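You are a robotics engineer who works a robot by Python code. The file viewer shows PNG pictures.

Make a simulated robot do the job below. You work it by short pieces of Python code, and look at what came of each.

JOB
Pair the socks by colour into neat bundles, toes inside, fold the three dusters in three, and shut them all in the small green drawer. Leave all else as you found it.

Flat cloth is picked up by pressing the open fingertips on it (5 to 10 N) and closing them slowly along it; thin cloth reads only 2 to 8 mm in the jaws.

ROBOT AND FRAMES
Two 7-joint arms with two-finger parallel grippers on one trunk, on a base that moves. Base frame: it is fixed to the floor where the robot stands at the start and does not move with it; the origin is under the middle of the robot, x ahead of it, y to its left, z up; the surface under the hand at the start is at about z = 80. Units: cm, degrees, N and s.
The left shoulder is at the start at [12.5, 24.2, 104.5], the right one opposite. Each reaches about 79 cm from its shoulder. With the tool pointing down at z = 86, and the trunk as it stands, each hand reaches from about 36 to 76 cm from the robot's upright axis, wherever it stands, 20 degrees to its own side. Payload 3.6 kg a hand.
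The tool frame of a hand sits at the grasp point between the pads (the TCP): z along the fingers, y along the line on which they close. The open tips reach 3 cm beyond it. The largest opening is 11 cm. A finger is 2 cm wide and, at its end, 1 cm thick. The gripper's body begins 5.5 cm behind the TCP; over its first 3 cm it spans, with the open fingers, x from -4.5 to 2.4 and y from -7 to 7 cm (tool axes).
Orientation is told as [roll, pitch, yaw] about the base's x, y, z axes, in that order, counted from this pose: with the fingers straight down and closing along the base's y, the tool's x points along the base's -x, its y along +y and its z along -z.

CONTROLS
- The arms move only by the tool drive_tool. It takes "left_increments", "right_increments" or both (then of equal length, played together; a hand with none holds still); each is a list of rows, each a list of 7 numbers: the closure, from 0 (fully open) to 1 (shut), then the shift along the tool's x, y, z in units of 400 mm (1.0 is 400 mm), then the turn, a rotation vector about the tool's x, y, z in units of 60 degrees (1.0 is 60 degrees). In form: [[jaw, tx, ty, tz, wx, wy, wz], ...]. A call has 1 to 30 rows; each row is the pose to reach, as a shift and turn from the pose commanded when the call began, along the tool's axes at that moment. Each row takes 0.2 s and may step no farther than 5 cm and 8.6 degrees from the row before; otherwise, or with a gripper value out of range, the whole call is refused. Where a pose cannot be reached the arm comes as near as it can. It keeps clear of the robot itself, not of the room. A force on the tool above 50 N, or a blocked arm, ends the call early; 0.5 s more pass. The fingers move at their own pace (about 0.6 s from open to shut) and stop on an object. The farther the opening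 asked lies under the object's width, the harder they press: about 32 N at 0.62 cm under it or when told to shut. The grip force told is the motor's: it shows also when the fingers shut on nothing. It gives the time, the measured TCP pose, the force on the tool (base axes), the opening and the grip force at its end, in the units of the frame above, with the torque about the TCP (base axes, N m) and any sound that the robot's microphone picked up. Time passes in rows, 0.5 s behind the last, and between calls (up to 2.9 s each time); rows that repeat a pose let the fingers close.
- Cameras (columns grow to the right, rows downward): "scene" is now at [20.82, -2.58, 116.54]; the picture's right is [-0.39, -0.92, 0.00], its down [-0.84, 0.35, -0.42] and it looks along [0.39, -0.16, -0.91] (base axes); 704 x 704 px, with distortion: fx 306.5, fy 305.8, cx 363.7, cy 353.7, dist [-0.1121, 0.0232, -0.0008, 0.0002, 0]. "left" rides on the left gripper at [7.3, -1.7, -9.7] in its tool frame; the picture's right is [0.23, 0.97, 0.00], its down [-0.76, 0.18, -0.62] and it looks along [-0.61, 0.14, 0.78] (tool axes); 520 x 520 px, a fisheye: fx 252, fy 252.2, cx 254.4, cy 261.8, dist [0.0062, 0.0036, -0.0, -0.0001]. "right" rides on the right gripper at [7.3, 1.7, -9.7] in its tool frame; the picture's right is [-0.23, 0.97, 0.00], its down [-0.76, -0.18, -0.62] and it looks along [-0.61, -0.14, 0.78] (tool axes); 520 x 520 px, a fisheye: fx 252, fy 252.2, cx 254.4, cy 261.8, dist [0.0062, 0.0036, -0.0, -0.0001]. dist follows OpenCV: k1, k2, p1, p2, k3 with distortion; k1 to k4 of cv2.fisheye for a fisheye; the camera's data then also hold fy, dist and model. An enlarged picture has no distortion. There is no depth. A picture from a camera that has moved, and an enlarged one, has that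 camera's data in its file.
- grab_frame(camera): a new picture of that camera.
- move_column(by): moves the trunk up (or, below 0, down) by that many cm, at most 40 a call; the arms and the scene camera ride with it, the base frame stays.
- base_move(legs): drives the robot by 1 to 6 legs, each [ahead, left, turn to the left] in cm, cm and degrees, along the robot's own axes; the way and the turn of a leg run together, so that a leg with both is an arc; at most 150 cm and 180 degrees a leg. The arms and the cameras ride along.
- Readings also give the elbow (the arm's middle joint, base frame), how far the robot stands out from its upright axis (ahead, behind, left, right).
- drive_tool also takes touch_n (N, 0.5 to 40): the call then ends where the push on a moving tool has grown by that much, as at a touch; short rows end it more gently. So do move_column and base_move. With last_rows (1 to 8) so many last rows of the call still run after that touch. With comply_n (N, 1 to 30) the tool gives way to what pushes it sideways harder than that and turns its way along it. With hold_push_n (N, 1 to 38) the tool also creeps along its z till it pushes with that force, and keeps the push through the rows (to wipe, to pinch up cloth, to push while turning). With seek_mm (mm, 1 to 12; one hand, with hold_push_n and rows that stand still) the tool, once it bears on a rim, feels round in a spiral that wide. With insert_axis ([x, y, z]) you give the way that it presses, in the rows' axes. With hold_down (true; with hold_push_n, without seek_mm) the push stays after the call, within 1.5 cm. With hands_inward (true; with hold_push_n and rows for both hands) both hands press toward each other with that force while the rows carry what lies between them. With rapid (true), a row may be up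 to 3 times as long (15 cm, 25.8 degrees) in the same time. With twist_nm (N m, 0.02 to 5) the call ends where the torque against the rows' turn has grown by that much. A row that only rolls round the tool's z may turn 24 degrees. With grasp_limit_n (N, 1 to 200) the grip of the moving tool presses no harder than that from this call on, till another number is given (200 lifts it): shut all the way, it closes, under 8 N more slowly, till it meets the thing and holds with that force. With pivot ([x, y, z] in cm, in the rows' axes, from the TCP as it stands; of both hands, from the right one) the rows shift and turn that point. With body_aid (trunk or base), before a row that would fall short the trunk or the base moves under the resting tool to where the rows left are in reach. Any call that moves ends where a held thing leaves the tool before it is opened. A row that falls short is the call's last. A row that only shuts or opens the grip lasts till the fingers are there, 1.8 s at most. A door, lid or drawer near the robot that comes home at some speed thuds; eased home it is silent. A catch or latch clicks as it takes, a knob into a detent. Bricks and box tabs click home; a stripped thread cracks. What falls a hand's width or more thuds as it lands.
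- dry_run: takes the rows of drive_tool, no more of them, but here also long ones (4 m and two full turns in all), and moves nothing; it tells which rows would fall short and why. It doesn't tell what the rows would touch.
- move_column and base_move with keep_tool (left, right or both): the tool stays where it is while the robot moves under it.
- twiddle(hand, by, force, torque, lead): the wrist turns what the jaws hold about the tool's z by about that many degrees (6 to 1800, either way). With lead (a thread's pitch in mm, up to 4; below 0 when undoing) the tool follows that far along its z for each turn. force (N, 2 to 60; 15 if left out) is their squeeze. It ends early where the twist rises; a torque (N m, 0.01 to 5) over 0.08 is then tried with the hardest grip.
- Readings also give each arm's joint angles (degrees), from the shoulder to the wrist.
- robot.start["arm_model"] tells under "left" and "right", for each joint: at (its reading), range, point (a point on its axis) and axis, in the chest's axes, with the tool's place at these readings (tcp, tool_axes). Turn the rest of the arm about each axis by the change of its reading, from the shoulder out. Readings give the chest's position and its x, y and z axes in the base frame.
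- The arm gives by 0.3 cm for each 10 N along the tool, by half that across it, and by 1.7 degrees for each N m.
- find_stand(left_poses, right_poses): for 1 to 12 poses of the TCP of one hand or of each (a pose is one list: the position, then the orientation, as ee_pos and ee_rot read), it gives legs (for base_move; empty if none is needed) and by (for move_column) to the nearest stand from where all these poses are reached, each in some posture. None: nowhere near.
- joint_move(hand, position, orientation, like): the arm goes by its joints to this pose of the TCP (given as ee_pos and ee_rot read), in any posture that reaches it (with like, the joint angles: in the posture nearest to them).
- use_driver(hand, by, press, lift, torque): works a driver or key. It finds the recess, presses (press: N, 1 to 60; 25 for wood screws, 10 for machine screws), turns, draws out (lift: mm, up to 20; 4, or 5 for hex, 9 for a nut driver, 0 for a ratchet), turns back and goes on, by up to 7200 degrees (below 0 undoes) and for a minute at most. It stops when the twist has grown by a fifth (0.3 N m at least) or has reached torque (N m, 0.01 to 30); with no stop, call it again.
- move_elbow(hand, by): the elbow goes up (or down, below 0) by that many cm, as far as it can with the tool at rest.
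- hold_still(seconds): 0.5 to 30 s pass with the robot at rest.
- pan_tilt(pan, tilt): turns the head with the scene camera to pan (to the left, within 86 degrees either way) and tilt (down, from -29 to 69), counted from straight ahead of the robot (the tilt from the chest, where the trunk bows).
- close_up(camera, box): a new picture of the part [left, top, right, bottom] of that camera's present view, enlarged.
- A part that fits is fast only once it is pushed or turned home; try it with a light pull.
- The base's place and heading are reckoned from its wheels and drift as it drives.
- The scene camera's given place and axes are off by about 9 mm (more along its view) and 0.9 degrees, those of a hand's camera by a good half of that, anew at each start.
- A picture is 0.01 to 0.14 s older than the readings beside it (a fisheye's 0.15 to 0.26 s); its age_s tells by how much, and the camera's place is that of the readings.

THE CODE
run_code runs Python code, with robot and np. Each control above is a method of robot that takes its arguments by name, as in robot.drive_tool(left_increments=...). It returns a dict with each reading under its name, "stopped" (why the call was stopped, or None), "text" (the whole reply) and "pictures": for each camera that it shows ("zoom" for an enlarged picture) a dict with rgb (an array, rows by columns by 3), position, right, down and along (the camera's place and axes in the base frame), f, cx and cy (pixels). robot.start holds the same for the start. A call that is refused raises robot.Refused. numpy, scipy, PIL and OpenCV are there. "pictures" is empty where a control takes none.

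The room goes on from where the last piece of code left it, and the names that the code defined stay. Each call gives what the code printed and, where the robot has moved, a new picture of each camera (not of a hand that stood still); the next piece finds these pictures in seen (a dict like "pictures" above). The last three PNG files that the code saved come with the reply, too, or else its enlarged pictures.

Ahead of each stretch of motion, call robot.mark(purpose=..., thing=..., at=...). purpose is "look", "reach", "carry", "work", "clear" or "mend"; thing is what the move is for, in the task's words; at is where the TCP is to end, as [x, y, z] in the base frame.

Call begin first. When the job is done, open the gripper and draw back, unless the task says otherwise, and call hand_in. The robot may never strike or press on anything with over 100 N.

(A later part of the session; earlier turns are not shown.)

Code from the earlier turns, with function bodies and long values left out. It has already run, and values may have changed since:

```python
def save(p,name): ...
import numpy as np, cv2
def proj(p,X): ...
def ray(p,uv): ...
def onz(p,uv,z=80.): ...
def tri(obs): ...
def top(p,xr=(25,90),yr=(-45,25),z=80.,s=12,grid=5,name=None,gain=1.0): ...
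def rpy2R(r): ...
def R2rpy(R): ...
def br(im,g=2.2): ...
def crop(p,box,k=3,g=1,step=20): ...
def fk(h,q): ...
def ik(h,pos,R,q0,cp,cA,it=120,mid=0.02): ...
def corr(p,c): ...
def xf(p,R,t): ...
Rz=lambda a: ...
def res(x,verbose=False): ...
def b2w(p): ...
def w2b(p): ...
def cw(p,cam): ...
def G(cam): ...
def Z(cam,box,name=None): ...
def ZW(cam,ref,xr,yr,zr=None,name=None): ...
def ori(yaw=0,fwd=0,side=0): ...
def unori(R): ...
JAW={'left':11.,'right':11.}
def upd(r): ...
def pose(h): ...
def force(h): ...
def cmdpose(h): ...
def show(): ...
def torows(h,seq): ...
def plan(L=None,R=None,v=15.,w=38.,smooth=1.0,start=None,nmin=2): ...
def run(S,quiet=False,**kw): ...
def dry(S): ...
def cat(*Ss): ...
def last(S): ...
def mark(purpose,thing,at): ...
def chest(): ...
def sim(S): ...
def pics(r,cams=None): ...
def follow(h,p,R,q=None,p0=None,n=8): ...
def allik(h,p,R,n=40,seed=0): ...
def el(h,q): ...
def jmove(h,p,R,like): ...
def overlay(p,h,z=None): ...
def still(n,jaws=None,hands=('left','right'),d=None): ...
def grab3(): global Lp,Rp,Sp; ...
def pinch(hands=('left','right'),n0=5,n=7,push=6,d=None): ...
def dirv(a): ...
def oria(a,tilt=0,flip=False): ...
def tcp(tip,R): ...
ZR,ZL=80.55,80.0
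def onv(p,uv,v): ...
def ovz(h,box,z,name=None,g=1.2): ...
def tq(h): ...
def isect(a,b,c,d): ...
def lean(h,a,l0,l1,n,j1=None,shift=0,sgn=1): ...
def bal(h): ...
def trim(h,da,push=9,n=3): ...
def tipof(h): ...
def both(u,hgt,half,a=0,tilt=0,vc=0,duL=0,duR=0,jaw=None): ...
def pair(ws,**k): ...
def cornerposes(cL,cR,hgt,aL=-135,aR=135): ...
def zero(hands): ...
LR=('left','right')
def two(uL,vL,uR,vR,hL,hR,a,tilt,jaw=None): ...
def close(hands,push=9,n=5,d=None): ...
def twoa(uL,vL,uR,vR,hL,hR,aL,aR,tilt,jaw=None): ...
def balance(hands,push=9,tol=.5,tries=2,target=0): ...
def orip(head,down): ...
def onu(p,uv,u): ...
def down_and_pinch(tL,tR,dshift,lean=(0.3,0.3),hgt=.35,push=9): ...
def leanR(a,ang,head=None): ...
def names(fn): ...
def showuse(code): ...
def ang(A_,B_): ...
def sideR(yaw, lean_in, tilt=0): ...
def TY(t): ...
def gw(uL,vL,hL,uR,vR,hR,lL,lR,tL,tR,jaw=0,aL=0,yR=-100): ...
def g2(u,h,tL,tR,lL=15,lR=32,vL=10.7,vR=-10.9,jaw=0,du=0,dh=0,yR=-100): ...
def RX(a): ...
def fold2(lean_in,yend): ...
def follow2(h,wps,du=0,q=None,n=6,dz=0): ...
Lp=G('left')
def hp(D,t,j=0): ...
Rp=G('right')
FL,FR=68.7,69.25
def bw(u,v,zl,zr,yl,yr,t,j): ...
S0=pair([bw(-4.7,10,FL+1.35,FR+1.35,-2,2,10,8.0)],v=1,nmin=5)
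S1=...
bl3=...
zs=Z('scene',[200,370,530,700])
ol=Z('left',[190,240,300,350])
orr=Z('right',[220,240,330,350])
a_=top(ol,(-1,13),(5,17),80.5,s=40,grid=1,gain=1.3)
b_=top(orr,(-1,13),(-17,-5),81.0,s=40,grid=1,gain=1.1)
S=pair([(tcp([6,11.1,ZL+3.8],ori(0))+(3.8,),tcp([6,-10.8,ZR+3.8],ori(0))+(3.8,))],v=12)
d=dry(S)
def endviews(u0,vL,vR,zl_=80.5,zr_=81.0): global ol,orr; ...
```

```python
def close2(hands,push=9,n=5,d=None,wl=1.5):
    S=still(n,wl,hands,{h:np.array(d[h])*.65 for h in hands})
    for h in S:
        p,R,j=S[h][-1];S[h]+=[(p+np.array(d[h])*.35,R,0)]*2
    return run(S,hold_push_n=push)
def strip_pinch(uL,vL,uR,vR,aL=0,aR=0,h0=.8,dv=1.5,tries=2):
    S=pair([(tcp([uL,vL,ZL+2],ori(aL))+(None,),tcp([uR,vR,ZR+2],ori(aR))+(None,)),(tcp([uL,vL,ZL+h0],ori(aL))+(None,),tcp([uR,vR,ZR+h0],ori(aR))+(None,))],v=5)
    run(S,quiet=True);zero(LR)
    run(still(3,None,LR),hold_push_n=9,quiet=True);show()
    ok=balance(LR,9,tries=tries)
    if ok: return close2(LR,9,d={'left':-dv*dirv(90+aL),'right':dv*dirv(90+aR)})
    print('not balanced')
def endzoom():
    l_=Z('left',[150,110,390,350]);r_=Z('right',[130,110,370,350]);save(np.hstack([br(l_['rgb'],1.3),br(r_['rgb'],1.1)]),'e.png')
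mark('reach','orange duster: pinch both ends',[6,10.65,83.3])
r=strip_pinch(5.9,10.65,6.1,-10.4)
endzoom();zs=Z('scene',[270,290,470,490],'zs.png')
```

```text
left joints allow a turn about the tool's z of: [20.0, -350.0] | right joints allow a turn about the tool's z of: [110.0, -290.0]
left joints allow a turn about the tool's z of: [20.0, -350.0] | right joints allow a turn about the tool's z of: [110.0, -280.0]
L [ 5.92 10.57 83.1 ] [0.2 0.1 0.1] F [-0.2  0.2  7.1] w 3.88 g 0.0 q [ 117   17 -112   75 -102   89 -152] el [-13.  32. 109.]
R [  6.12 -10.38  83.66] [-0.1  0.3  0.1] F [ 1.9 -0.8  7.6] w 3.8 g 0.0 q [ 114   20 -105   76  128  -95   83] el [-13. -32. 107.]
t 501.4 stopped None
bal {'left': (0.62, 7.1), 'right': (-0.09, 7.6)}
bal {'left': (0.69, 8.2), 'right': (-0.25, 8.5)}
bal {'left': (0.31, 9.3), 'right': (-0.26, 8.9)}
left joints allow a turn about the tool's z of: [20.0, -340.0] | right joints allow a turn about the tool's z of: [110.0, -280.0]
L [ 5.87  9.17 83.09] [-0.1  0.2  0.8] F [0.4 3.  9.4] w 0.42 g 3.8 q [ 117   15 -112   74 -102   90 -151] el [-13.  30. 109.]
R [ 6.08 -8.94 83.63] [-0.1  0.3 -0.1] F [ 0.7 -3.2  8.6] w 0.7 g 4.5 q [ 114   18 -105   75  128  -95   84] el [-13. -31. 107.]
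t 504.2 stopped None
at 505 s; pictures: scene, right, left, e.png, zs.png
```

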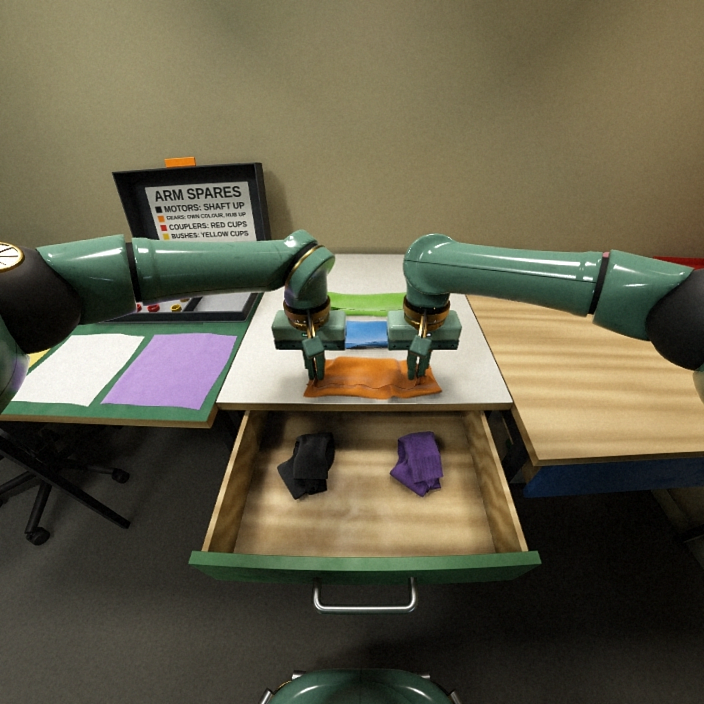

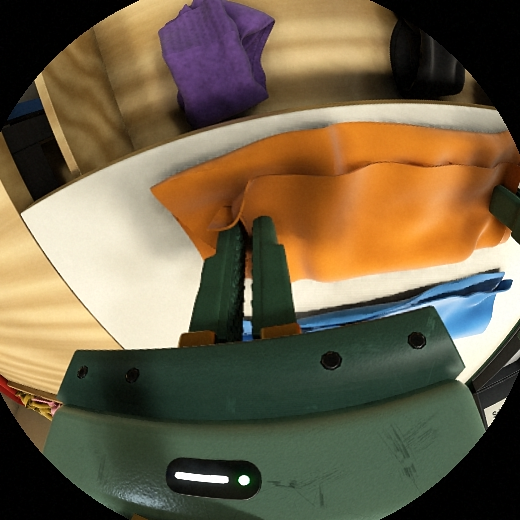

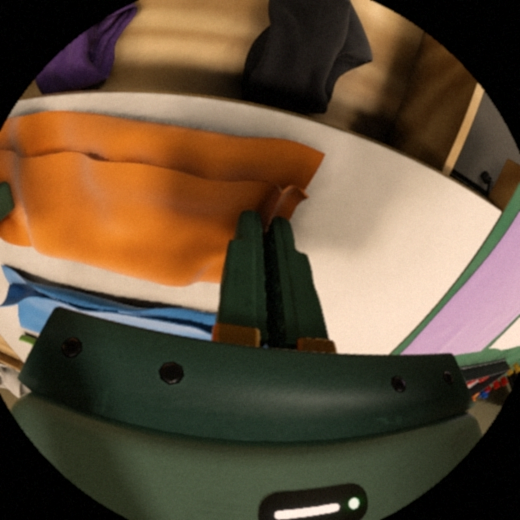

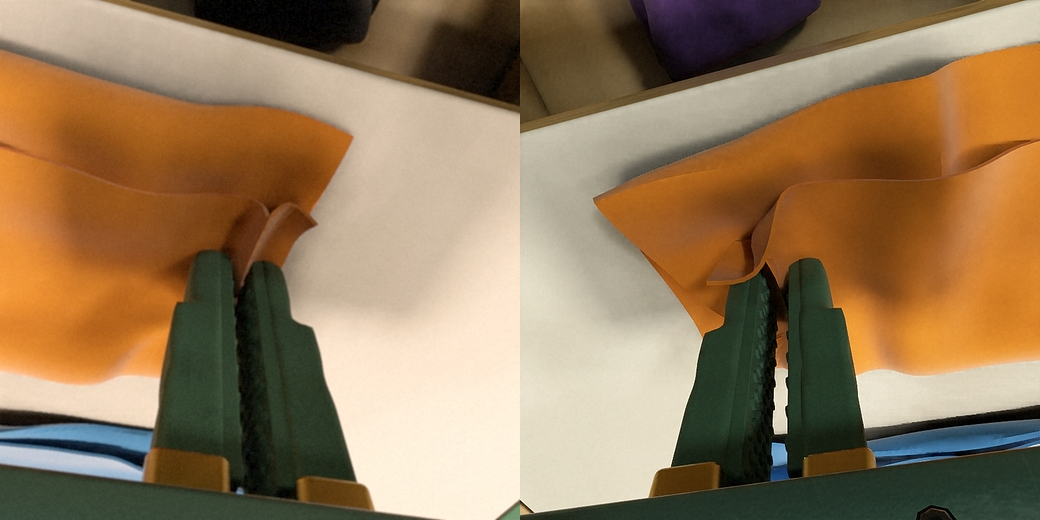

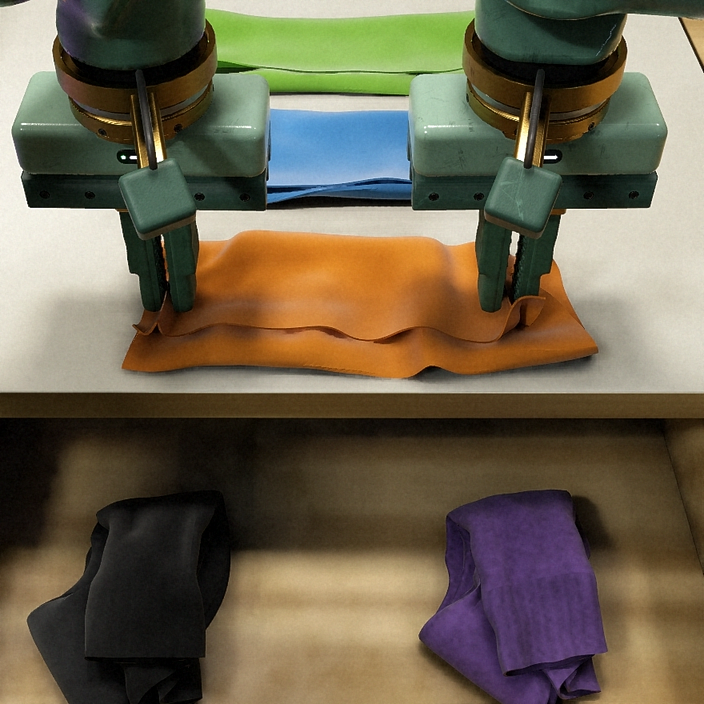

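```python
mark('mend','orange duster: undo the pinch and smooth it',[6,11,86])
S=still(6,4.2,LR,{'left':[0,2.0,0],'right':[0,-1.8,0]})
r=run(S,hold_push_n=6)
zs=Z('scene',[270,290,470,490],'zs.png');endzoom()
```

```text
left joints allow a turn about the tool's z of: [20.0, -350.0] | right joints allow a turn about the tool's z of: [110.0, -280.0]
L [ 5.85 11.   83.07] [-0.2  0.4  0.4] F [ 0.1 -1.7  4.4] w 4.17 g 0.0 q [ 118   18 -112   76 -102   89 -152] el [-13.  32. 109.]
R [  6.08 -10.47  83.67] [0.1 0.1 0.1] F [1.3 3.  5.9] w 4.15 g 0.0 q [ 114   20 -105   76  128  -95   83] el [-13. -32. 107.]
t 506.2 stopped None
at 506 s; pictures: scene, right, left, zs.png, e.png
```

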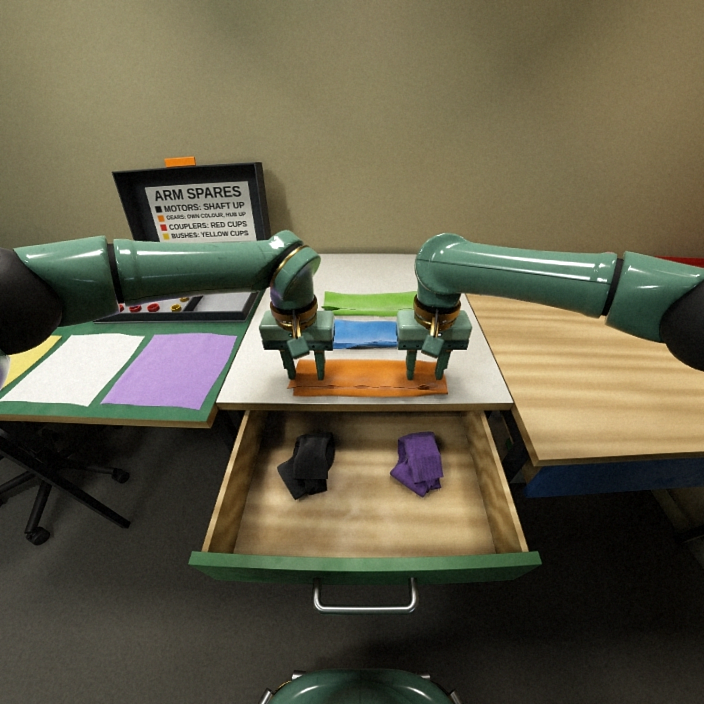

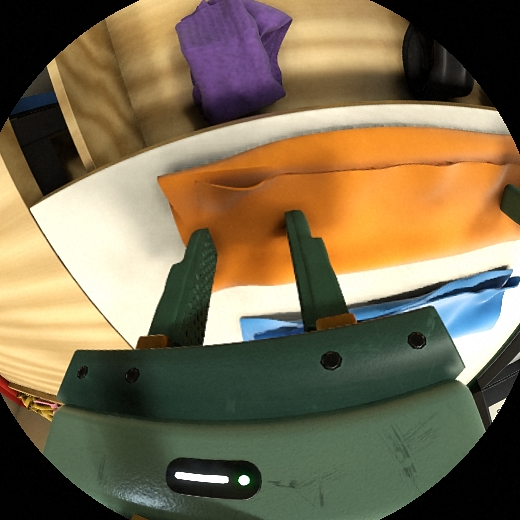

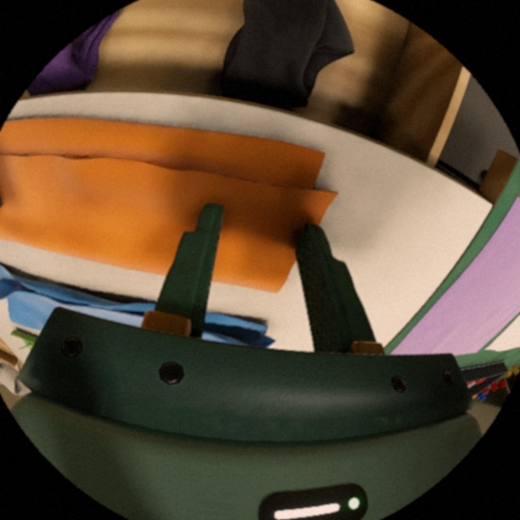

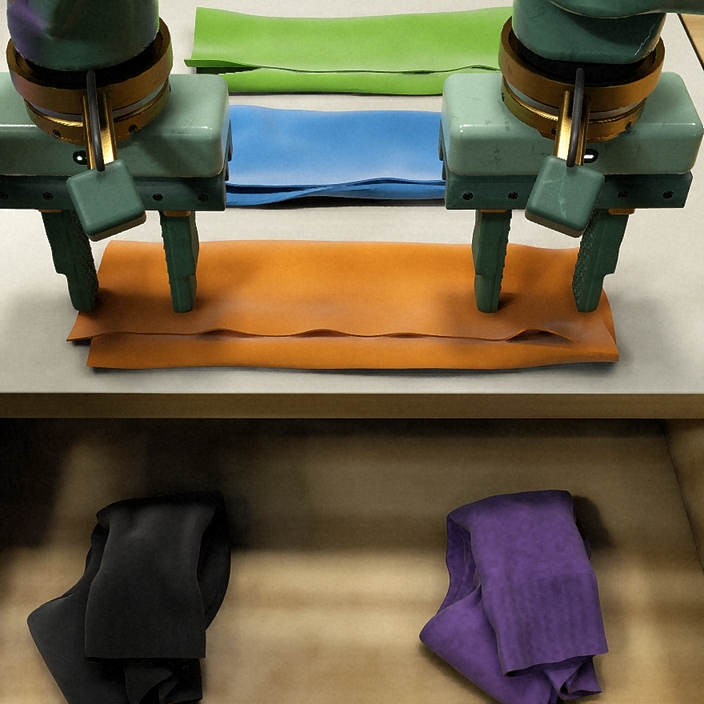

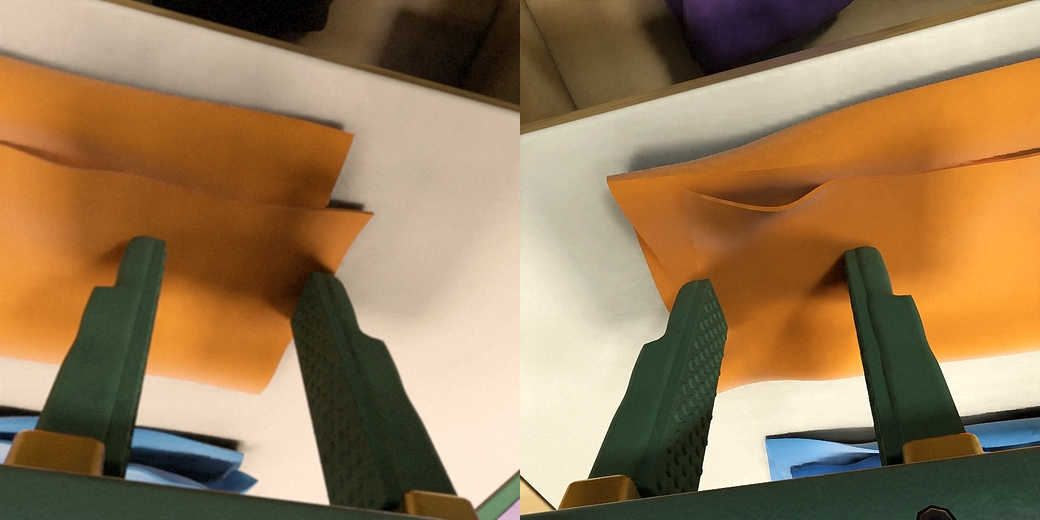

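```python
def sw(u,hL,hR=None,j=None,t=0,vL=9.7,vR=-9.7,uR=None,aL=90,aR=90):
    hR=hL if hR is None else hR;uR=u if uR is None else uR
    return (tcp([u,vL,ZL+hL],ori(aL,t))+(j,),tcp([uR,vR,ZR+hR],ori(aR,t))+(j,))
mark('reach','orange duster: astride its width',[5.7,9.7,86])
ws=[sw(5.9,2.5,j=4.2,vL=11,vR=-10.5,aL=3,aR=3),sw(5.7,3.8,j=8,vL=10.8,vR=-10.5,aL=45,aR=45),sw(5.7,3.2,j=10.9)]
S=pair(ws,v=8,w=40);d=dry(S);sim(S)
def sideviews(u0,zl_=80.4,zr_=80.9,vL=9.7,vR=-9.7):
    global ol,orr
    ol,il=ovz('left',[110,70,410,370],zl_);orr,ir=ovz('right',[110,70,410,370],zr_)
    a_=top(ol,(u0-8,u0+8),(vL-6,vL+6),zl_,s=38,grid=1,gain=1.3);b_=top(orr,(u0-8,u0+8),(vR-6,vR+6),zr_,s=38,grid=1,gain=1.1)
    save(np.hstack([il,ir]),'e.png');save(np.hstack([a_,b_]),'o.png')
if 'every row' in d['text']:
    r=run(S);sideviews(6)
```

```text
dry 15 rows: every row is in reach
left max err 0.02 q [ 118.   17. -107.   75. -105.   96.  -64.] elbow [-13.  31. 110.]
right max err 0.02 q [ 107.   21.  -87.   77.  126. -113.    3.] elbow [-13. -32. 105.]
left joints allow a turn about the tool's z of: [110.0, -260.0] | right joints allow a turn about the tool's z of: [200.0, -200.0]
L [ 5.78  9.74 85.98] [90.2 -0.4  0.4] F [-0.3  0.4  0.6] w 10.78 g 0.0 q [ 118   17 -107   75 -105   96  -64] el [-13.  31. 110.]
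R [ 5.74 -9.84 86.53] [89.9 -0.2  0.1] F [ 0.8 -0.7 -0.2] w 10.75 g 0.1 q [ 106   21  -87   77  126 -113    3] el [-13. -32. 104.]
t 509.6 stopped None
at 510 s; pictures: scene, right, left, e.png, o.png
```

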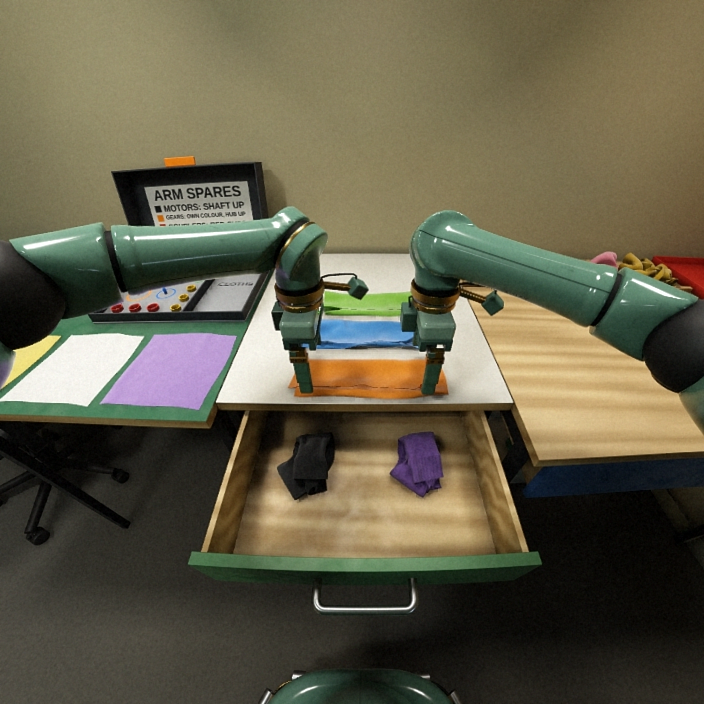

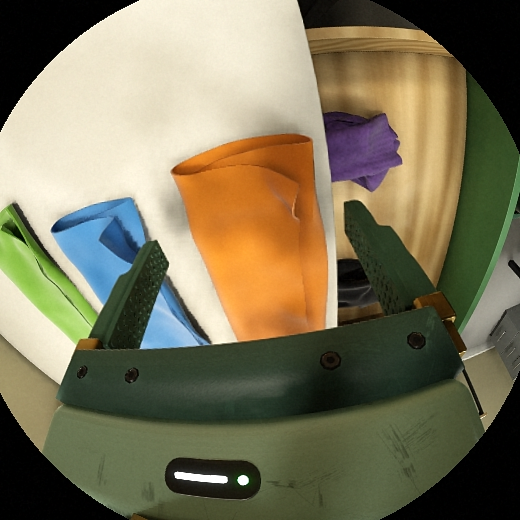

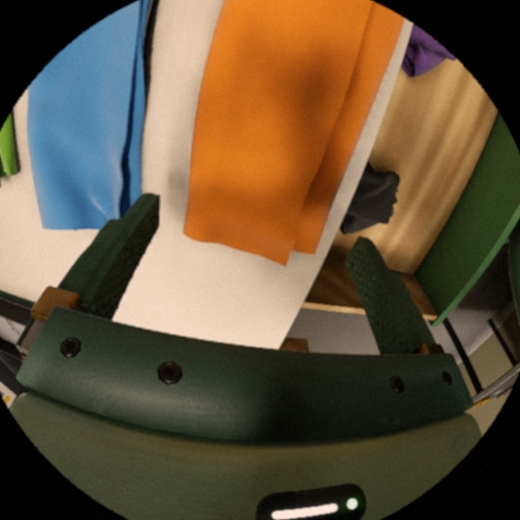

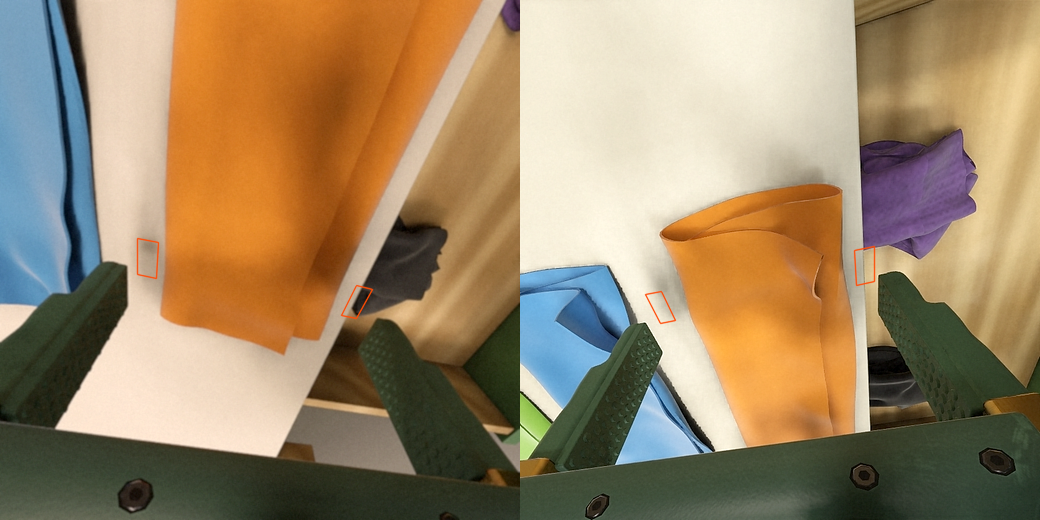

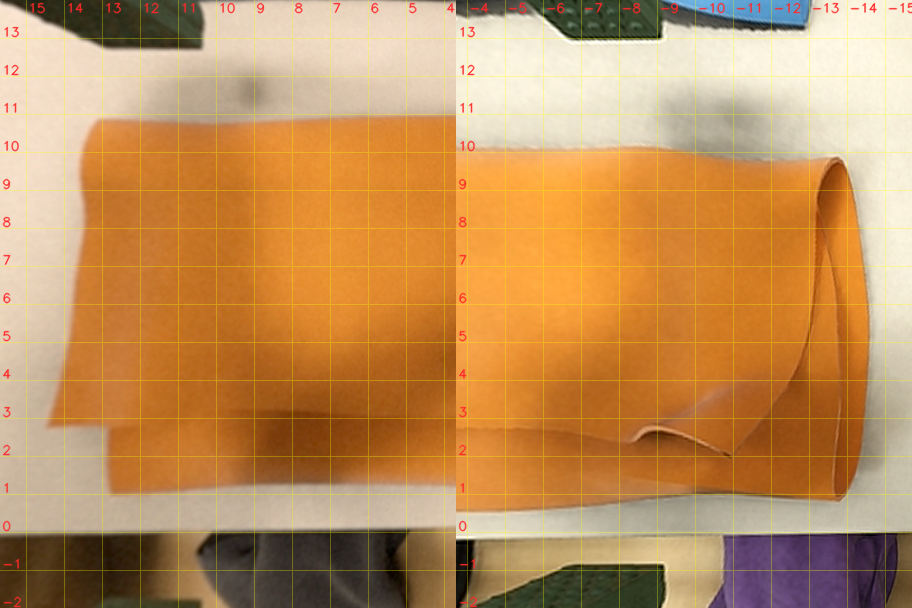

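```python
mark('reach','orange duster: take it across its width',[6,9.7,83])
S=pair([(tcp([6.05,9.5,ZL+.25],ori(90))+(10.7,),tcp([5.6,-9.7,ZR+.25],ori(90))+(10.5,))],v=5)
run(S,quiet=True)
S=cat(still(1,None,LR),still(7,1.5,LR))
r=run(S,hold_push_n=3)
endzoom();zs=Z('scene',[270,290,470,490],'zs.png')
```

```text
left joints allow a turn about the tool's z of: [110.0, -260.0] | right joints allow a turn about the tool's z of: [200.0, -200.0]
left joints allow a turn about the tool's z of: [110.0, -260.0] | right joints allow a turn about the tool's z of: [200.0, -200.0]
L [ 6.06  9.46 83.02] [90.   0.  -0.2] F [ 0.4 -0.8  2.7] w 1.38 g 2.5 q [ 115   17 -108   74 -106   92  -62] el [-12.  31. 108.]
R [ 5.58 -9.74 83.34] [89.9 -0.  -0.1] F [-0.4 -0.4  4.4] w 1.48 g 3.3 q [ 102   21  -87   77  121 -110    2] el [-13. -32. 102.]
t 516.7 stopped None
at 517 s; pictures: scene, right, left, e.png, zs.png
```

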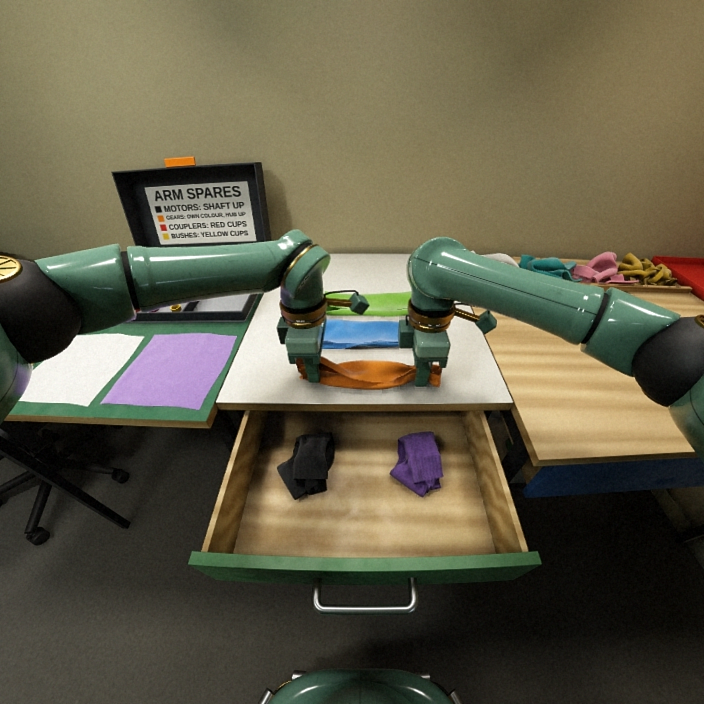

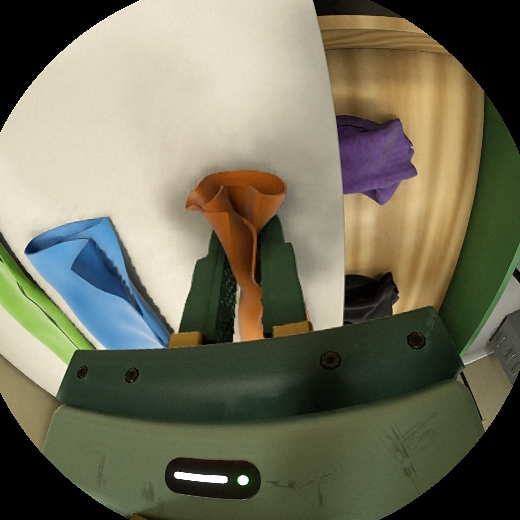

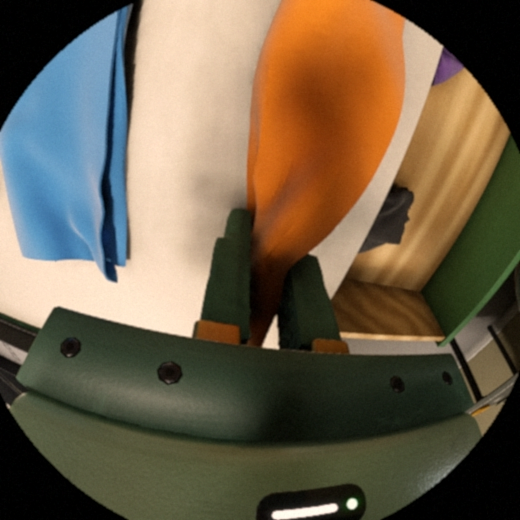

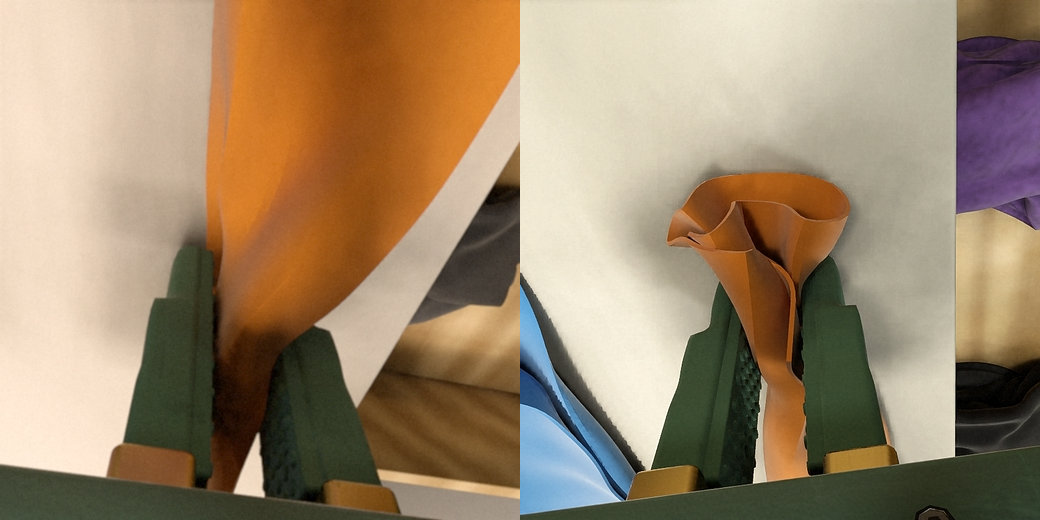

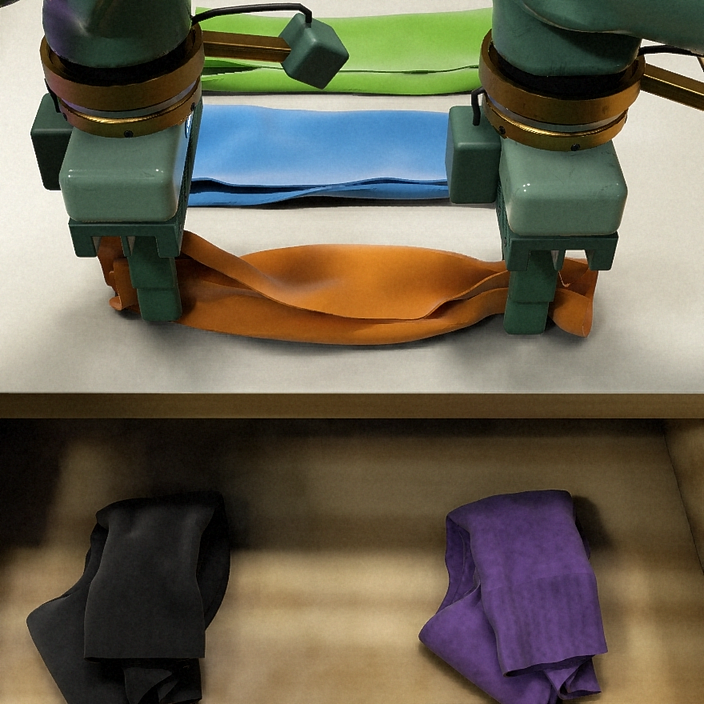

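```python
mark('carry','orange duster into the drawer',[2,9.5,87])
S0=still(1,1.0,LR)
S1=pair([(tcp([6.0,9.5,ZL+2],ori(90))+(1.0,),tcp([5.6,-9.7,ZR+2],ori(90))+(1.0,)),(tcp([3.5,9.6,ZL+4],ori(90))+(1.0,),tcp([3.3,-9.8,ZR+4],ori(90))+(1.0,))],v=6,start=last(S0))
r=run(cat(S0,S1))
endzoom();zs=Z('scene',[270,290,470,490],'zs.png')
```

```text
left joints allow a turn about the tool's z of: [110.0, -260.0] | right joints allow a turn about the tool's z of: [200.0, -200.0] | stopped in row 1 (right hand): the held thing left the tool; the commanded pose is now the measured one
L [ 6.08  9.45 83.08] [90.1 -0.1 -0.2] F [-0.1 -0.4  2.6] w 1.12 g 11.6 q [ 115   16 -107   74 -106   92  -62] el [-12.  31. 108.]
R [ 5.63 -9.73 83.34] [89.8 -0.1 -0.1] F [-0.6 -0.2  1.6] w 1.25 g 0.0 q [ 102   21  -87   77  121 -110    2] el [-13. -32. 102.]
t 517.8 stopped stopped in row 1 (right hand): the held thing left the tool; the commanded pose is now the measured one
at 518 s; pictures: scene, right, e.png, zs.png
```

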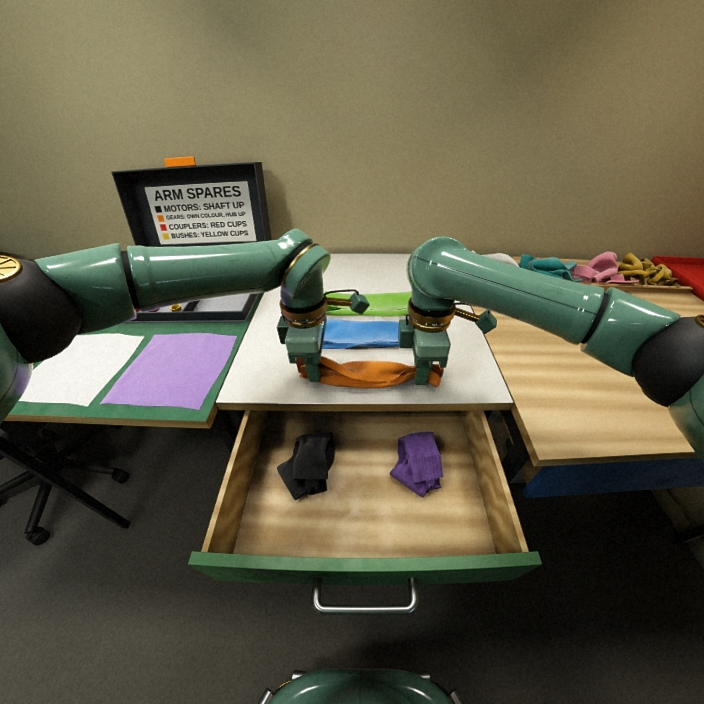

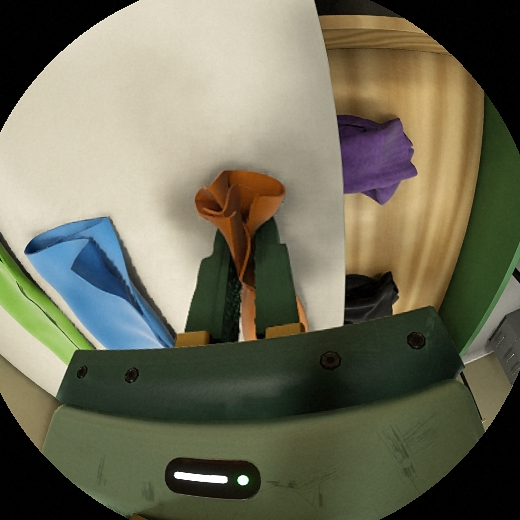

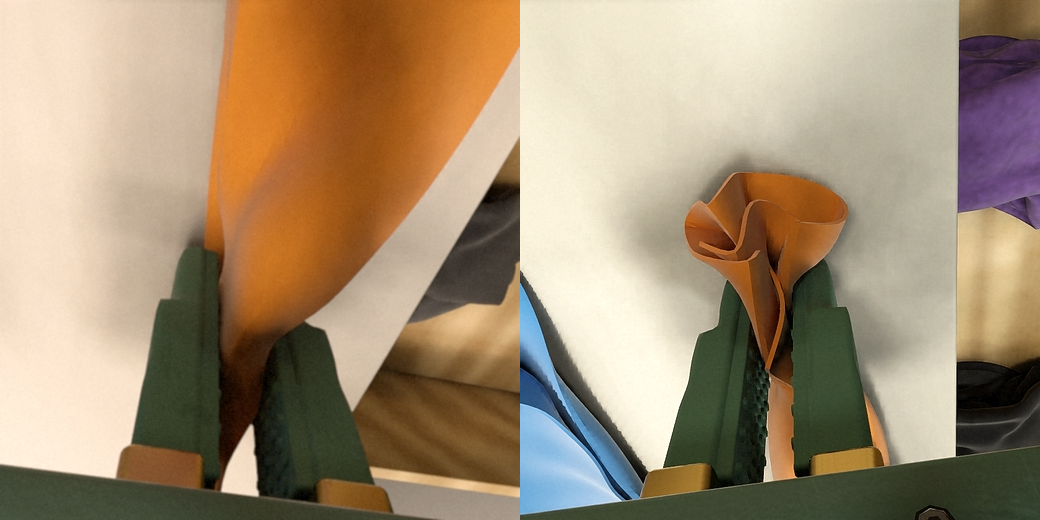

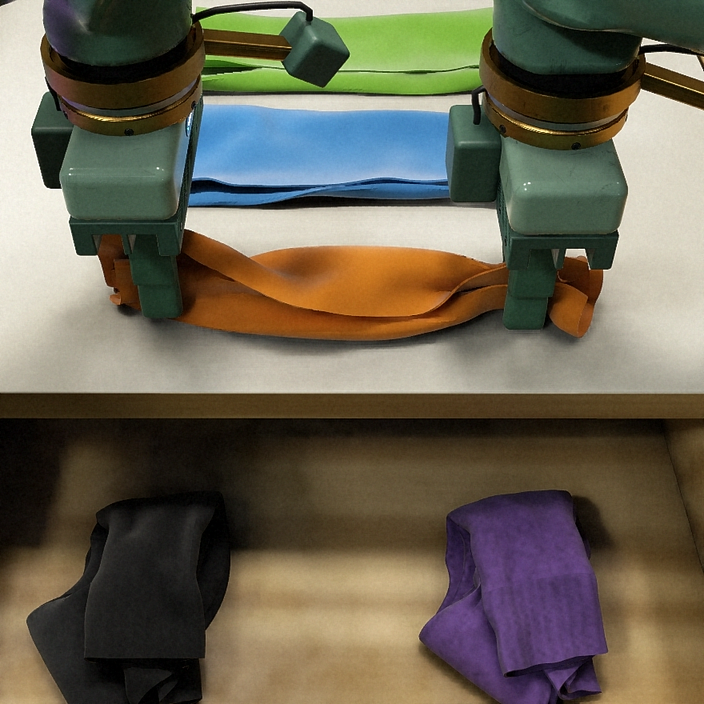

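```python
print(JAW)
JAW['left']=JAW['right']=1.0
S1=pair([(tcp([6.0,9.5,ZL+2],ori(90))+(1.0,),tcp([5.6,-9.7,ZR+2],ori(90))+(1.0,)),(tcp([3.5,9.6,ZL+4],ori(90))+(1.0,),tcp([3.3,-9.8,ZR+4],ori(90))+(1.0,))],v=6)
r=run(S1)
endzoom();zs=Z('scene',[270,290,470,490],'zs.png')
```

```text
{'left': 1.0, 'right': 1.0}
left joints allow a turn about the tool's z of: [110.0, -250.0] | right joints allow a turn about the tool's z of: [200.0, -210.0]
L [ 3.5   9.63 86.99] [90.1 -0.1 -0.2] F [0.3 0.3 0.4] w 1.1 g 10.6 q [ 120   20 -106   83 -105   96  -59] el [-13.  33. 110.]
R [ 3.33 -9.8  87.54] [89.9 -0.1 -0.1] F [ 0.5  0.  -0.5] w 0.95 g 1.2 q [ 108   24  -88   84  128 -114    8] el [-13. -33. 105.]
t 520.3 stopped None
at 520 s; pictures: scene, right, left, e.png, zs.png
```

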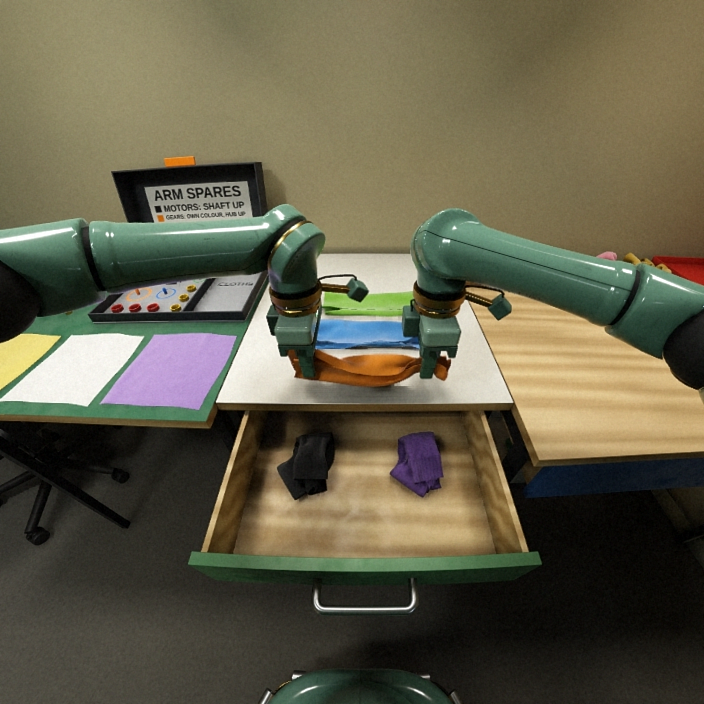

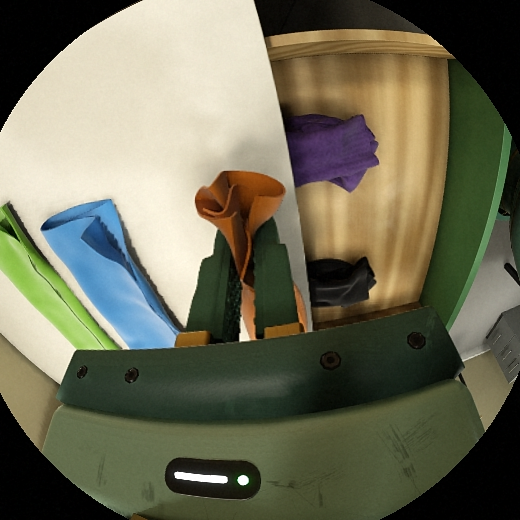

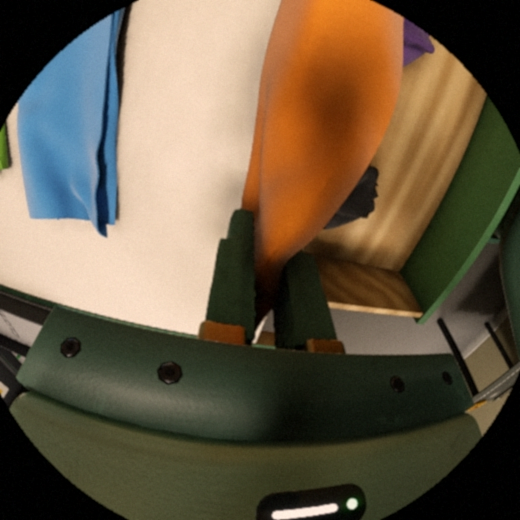

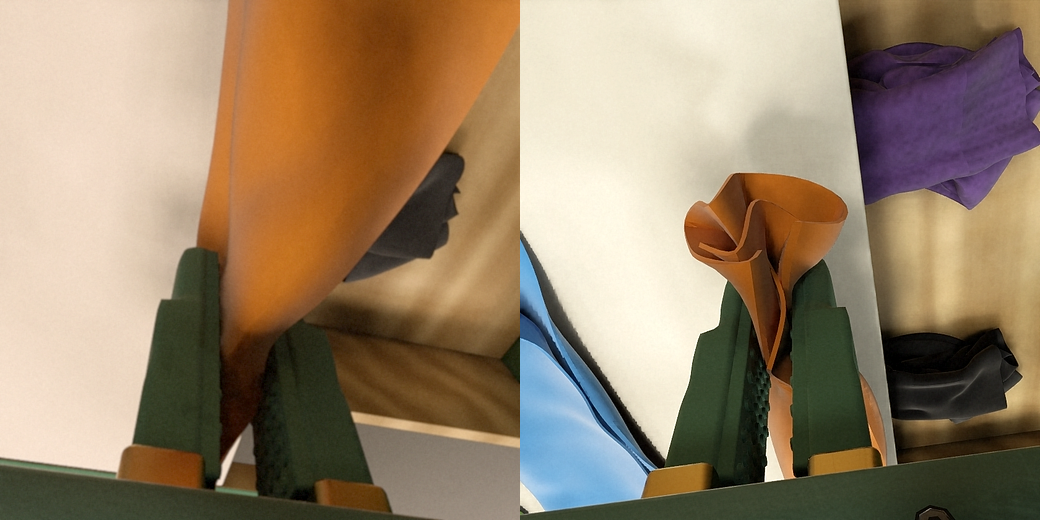

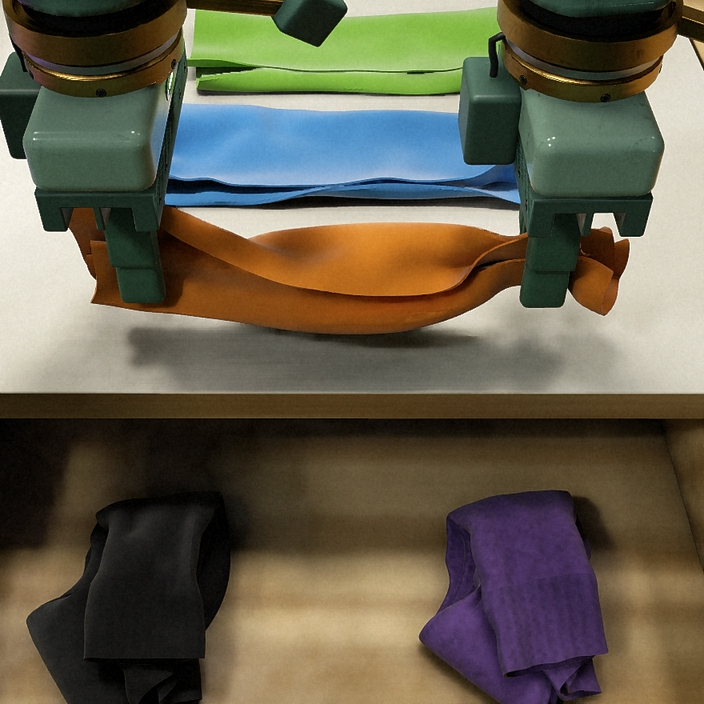

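```python
def dw(u,h,j,vL=9.7,vR=-9.9,t=0,uR=None): return (tcp([u,vL,FL+h],ori(90,t))+(j,),tcp([u if uR is None else uR,vR,FR+h],ori(90,t))+(j,))
mark('carry','orange duster into the drawer',[-17.5,9.7,77])
S=pair([dw(-6,15.3,1.0),dw(-14.5,11.5,1.0),dw(-17.5,5.5,1.0)],v=12);d=dry(S);sim(S)
if 'every row' in d['text']:
    r=run(S)
    grab3()
    a_=top(Lp,(-27,-7),(0,16),77.4,s=28,grid=1,gain=1.6);b_=top(Rp,(-27,-7),(-22,-6),77.95,s=28,grid=1,gain=1.3)
    save(np.hstack([a_,b_]),'o.png')
```

```text
dry 13 rows: every row is in reach
left max err 0.01 q [ 110.   28. -111.  130. -126.   87.  -13.] elbow [-14.  37. 105.]
right max err 0.01 q [  98.   34.  -98.  132.  108. -103.   40.] elbow [-16. -39. 100.]
left joints allow a turn about the tool's z of: [170.0, -220.0] | right joints allow a turn about the tool's z of: [140.0, -240.0]
L [-17.5    9.76  77.01] [89.6  0.1  0.2] F [-0.1 -0.2  0. ] w 1.1 g 10.4 q [ 110   28 -111  130 -127   88  -13] el [-14.  37. 105.]
R [-17.46  -9.91  77.68] [90.2  0.3  0.1] F [ 0.5  0.2 -0.2] w 0.93 g 1.1 q [  98   34  -98  132  107 -103   40] el [-16. -39. 100.]
t 523.4 stopped None
at 523 s; pictures: scene, right, left, o.png
```

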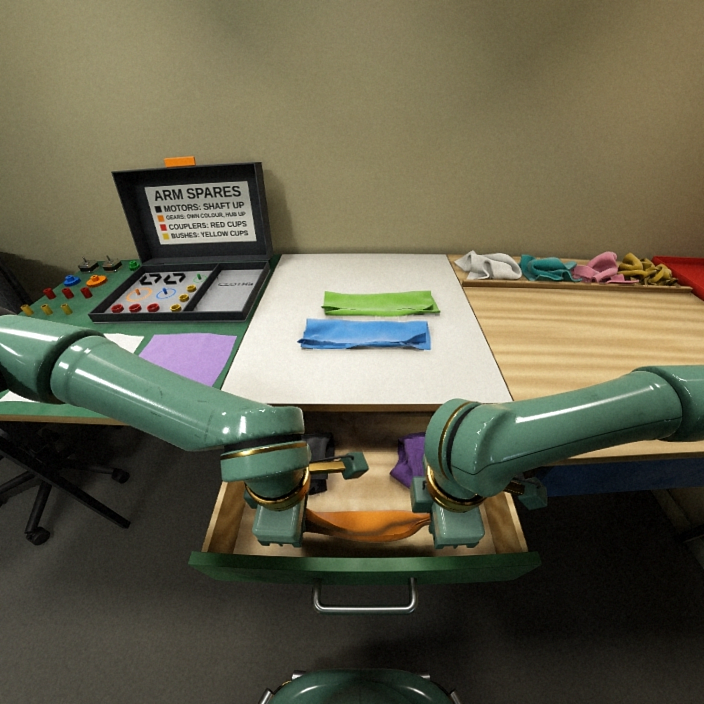

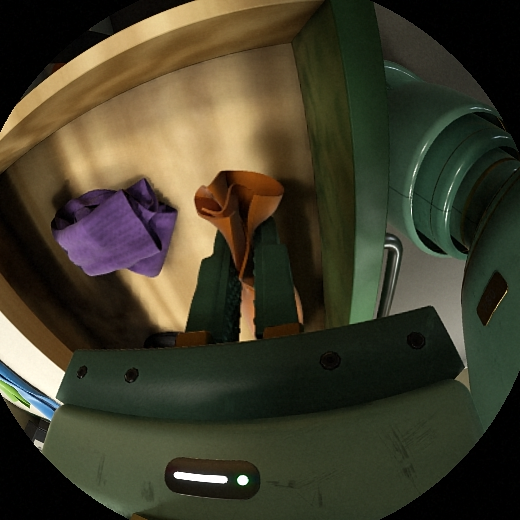

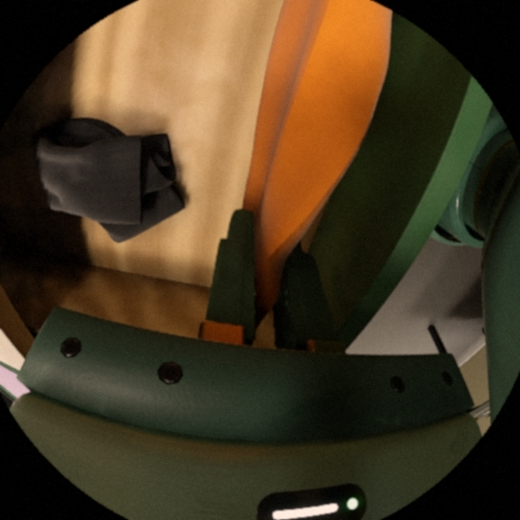

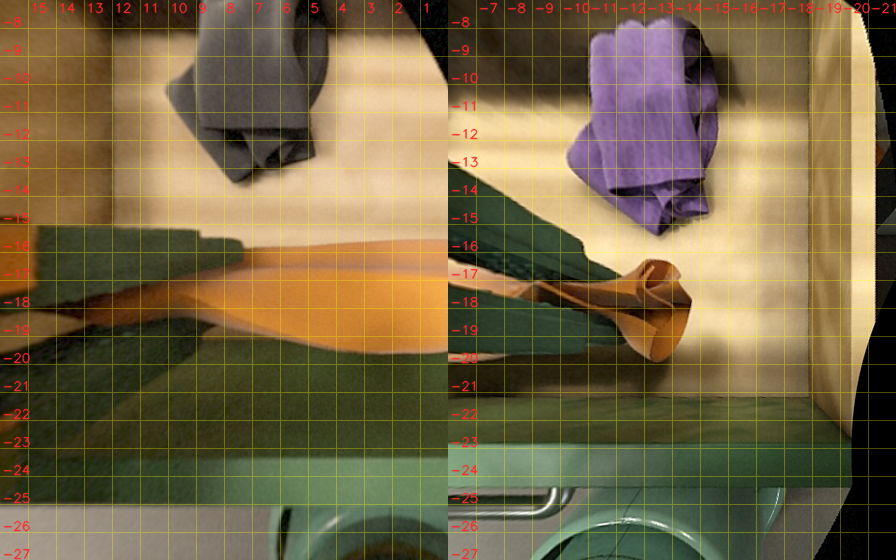

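```python
S=pair([dw(-17.4,0.75,1.0,uR=-17.1)],v=4)
r=run(S,touch_n=4)
hz=tipof('left')[2]-FL;print('h',hz)
if r['stopped'] is None:
    mark('clear','orange duster: let go',[-16.5,10,84])
    S0=pair([dw(-17.2,0.75,6.8,uR=-16.8)],v=1,nmin=6)
    S1=pair([dw(-17.0,5,7.0,uR=-16.7),dw(-15,12.5,8,vL=11,vR=-11)],v=9,start=last(S0))
    r=run(cat(S0,S1))
    grab3();zs=Z('scene',[250,400,480,630]);save(br(zs['rgb'],1.3),'zs.png')
```

```text
left joints allow a turn about the tool's z of: [190.0, -210.0] | right joints allow a turn about the tool's z of: [130.0, -210.0]
L [-17.35   9.72  72.47] [90.   0.1  0.2] F [ 0.2 -0.   0.3] w 1.1 g 10.8 q [ 104   27 -115  126 -133   84  -11] el [-14.  36. 102.]
R [-17.12  -9.85  73.01] [90.2 -0.3  0.1] F [ 0.6 -0.  -0.1] w 0.93 g 1.6 q [  91   34 -100  127   99 -100   37] el [-17. -39.  96.]
t 526.0 stopped None
h 0.7700228462589251
left joints allow a turn about the tool's z of: [150.0, -230.0] | right joints allow a turn about the tool's z of: [170.0, -240.0]
L [-15.    11.04  84.26] [90.  -0.1 -0.4] F [0.  0.  0.2] w 8.05 g 0.0 q [ 118   33 -104  129 -115   92  -23] el [-16.  39. 109.]
R [-15.02 -11.05  84.78] [90.  -0.  -0.1] F [ 0.6  0.1 -0.2] w 7.95 g 0.0 q [ 110   37  -94  130  123 -105   36] el [-16. -40. 106.]
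t 529.6 stopped None
at 530 s; pictures: scene, right, left, zs.png
```

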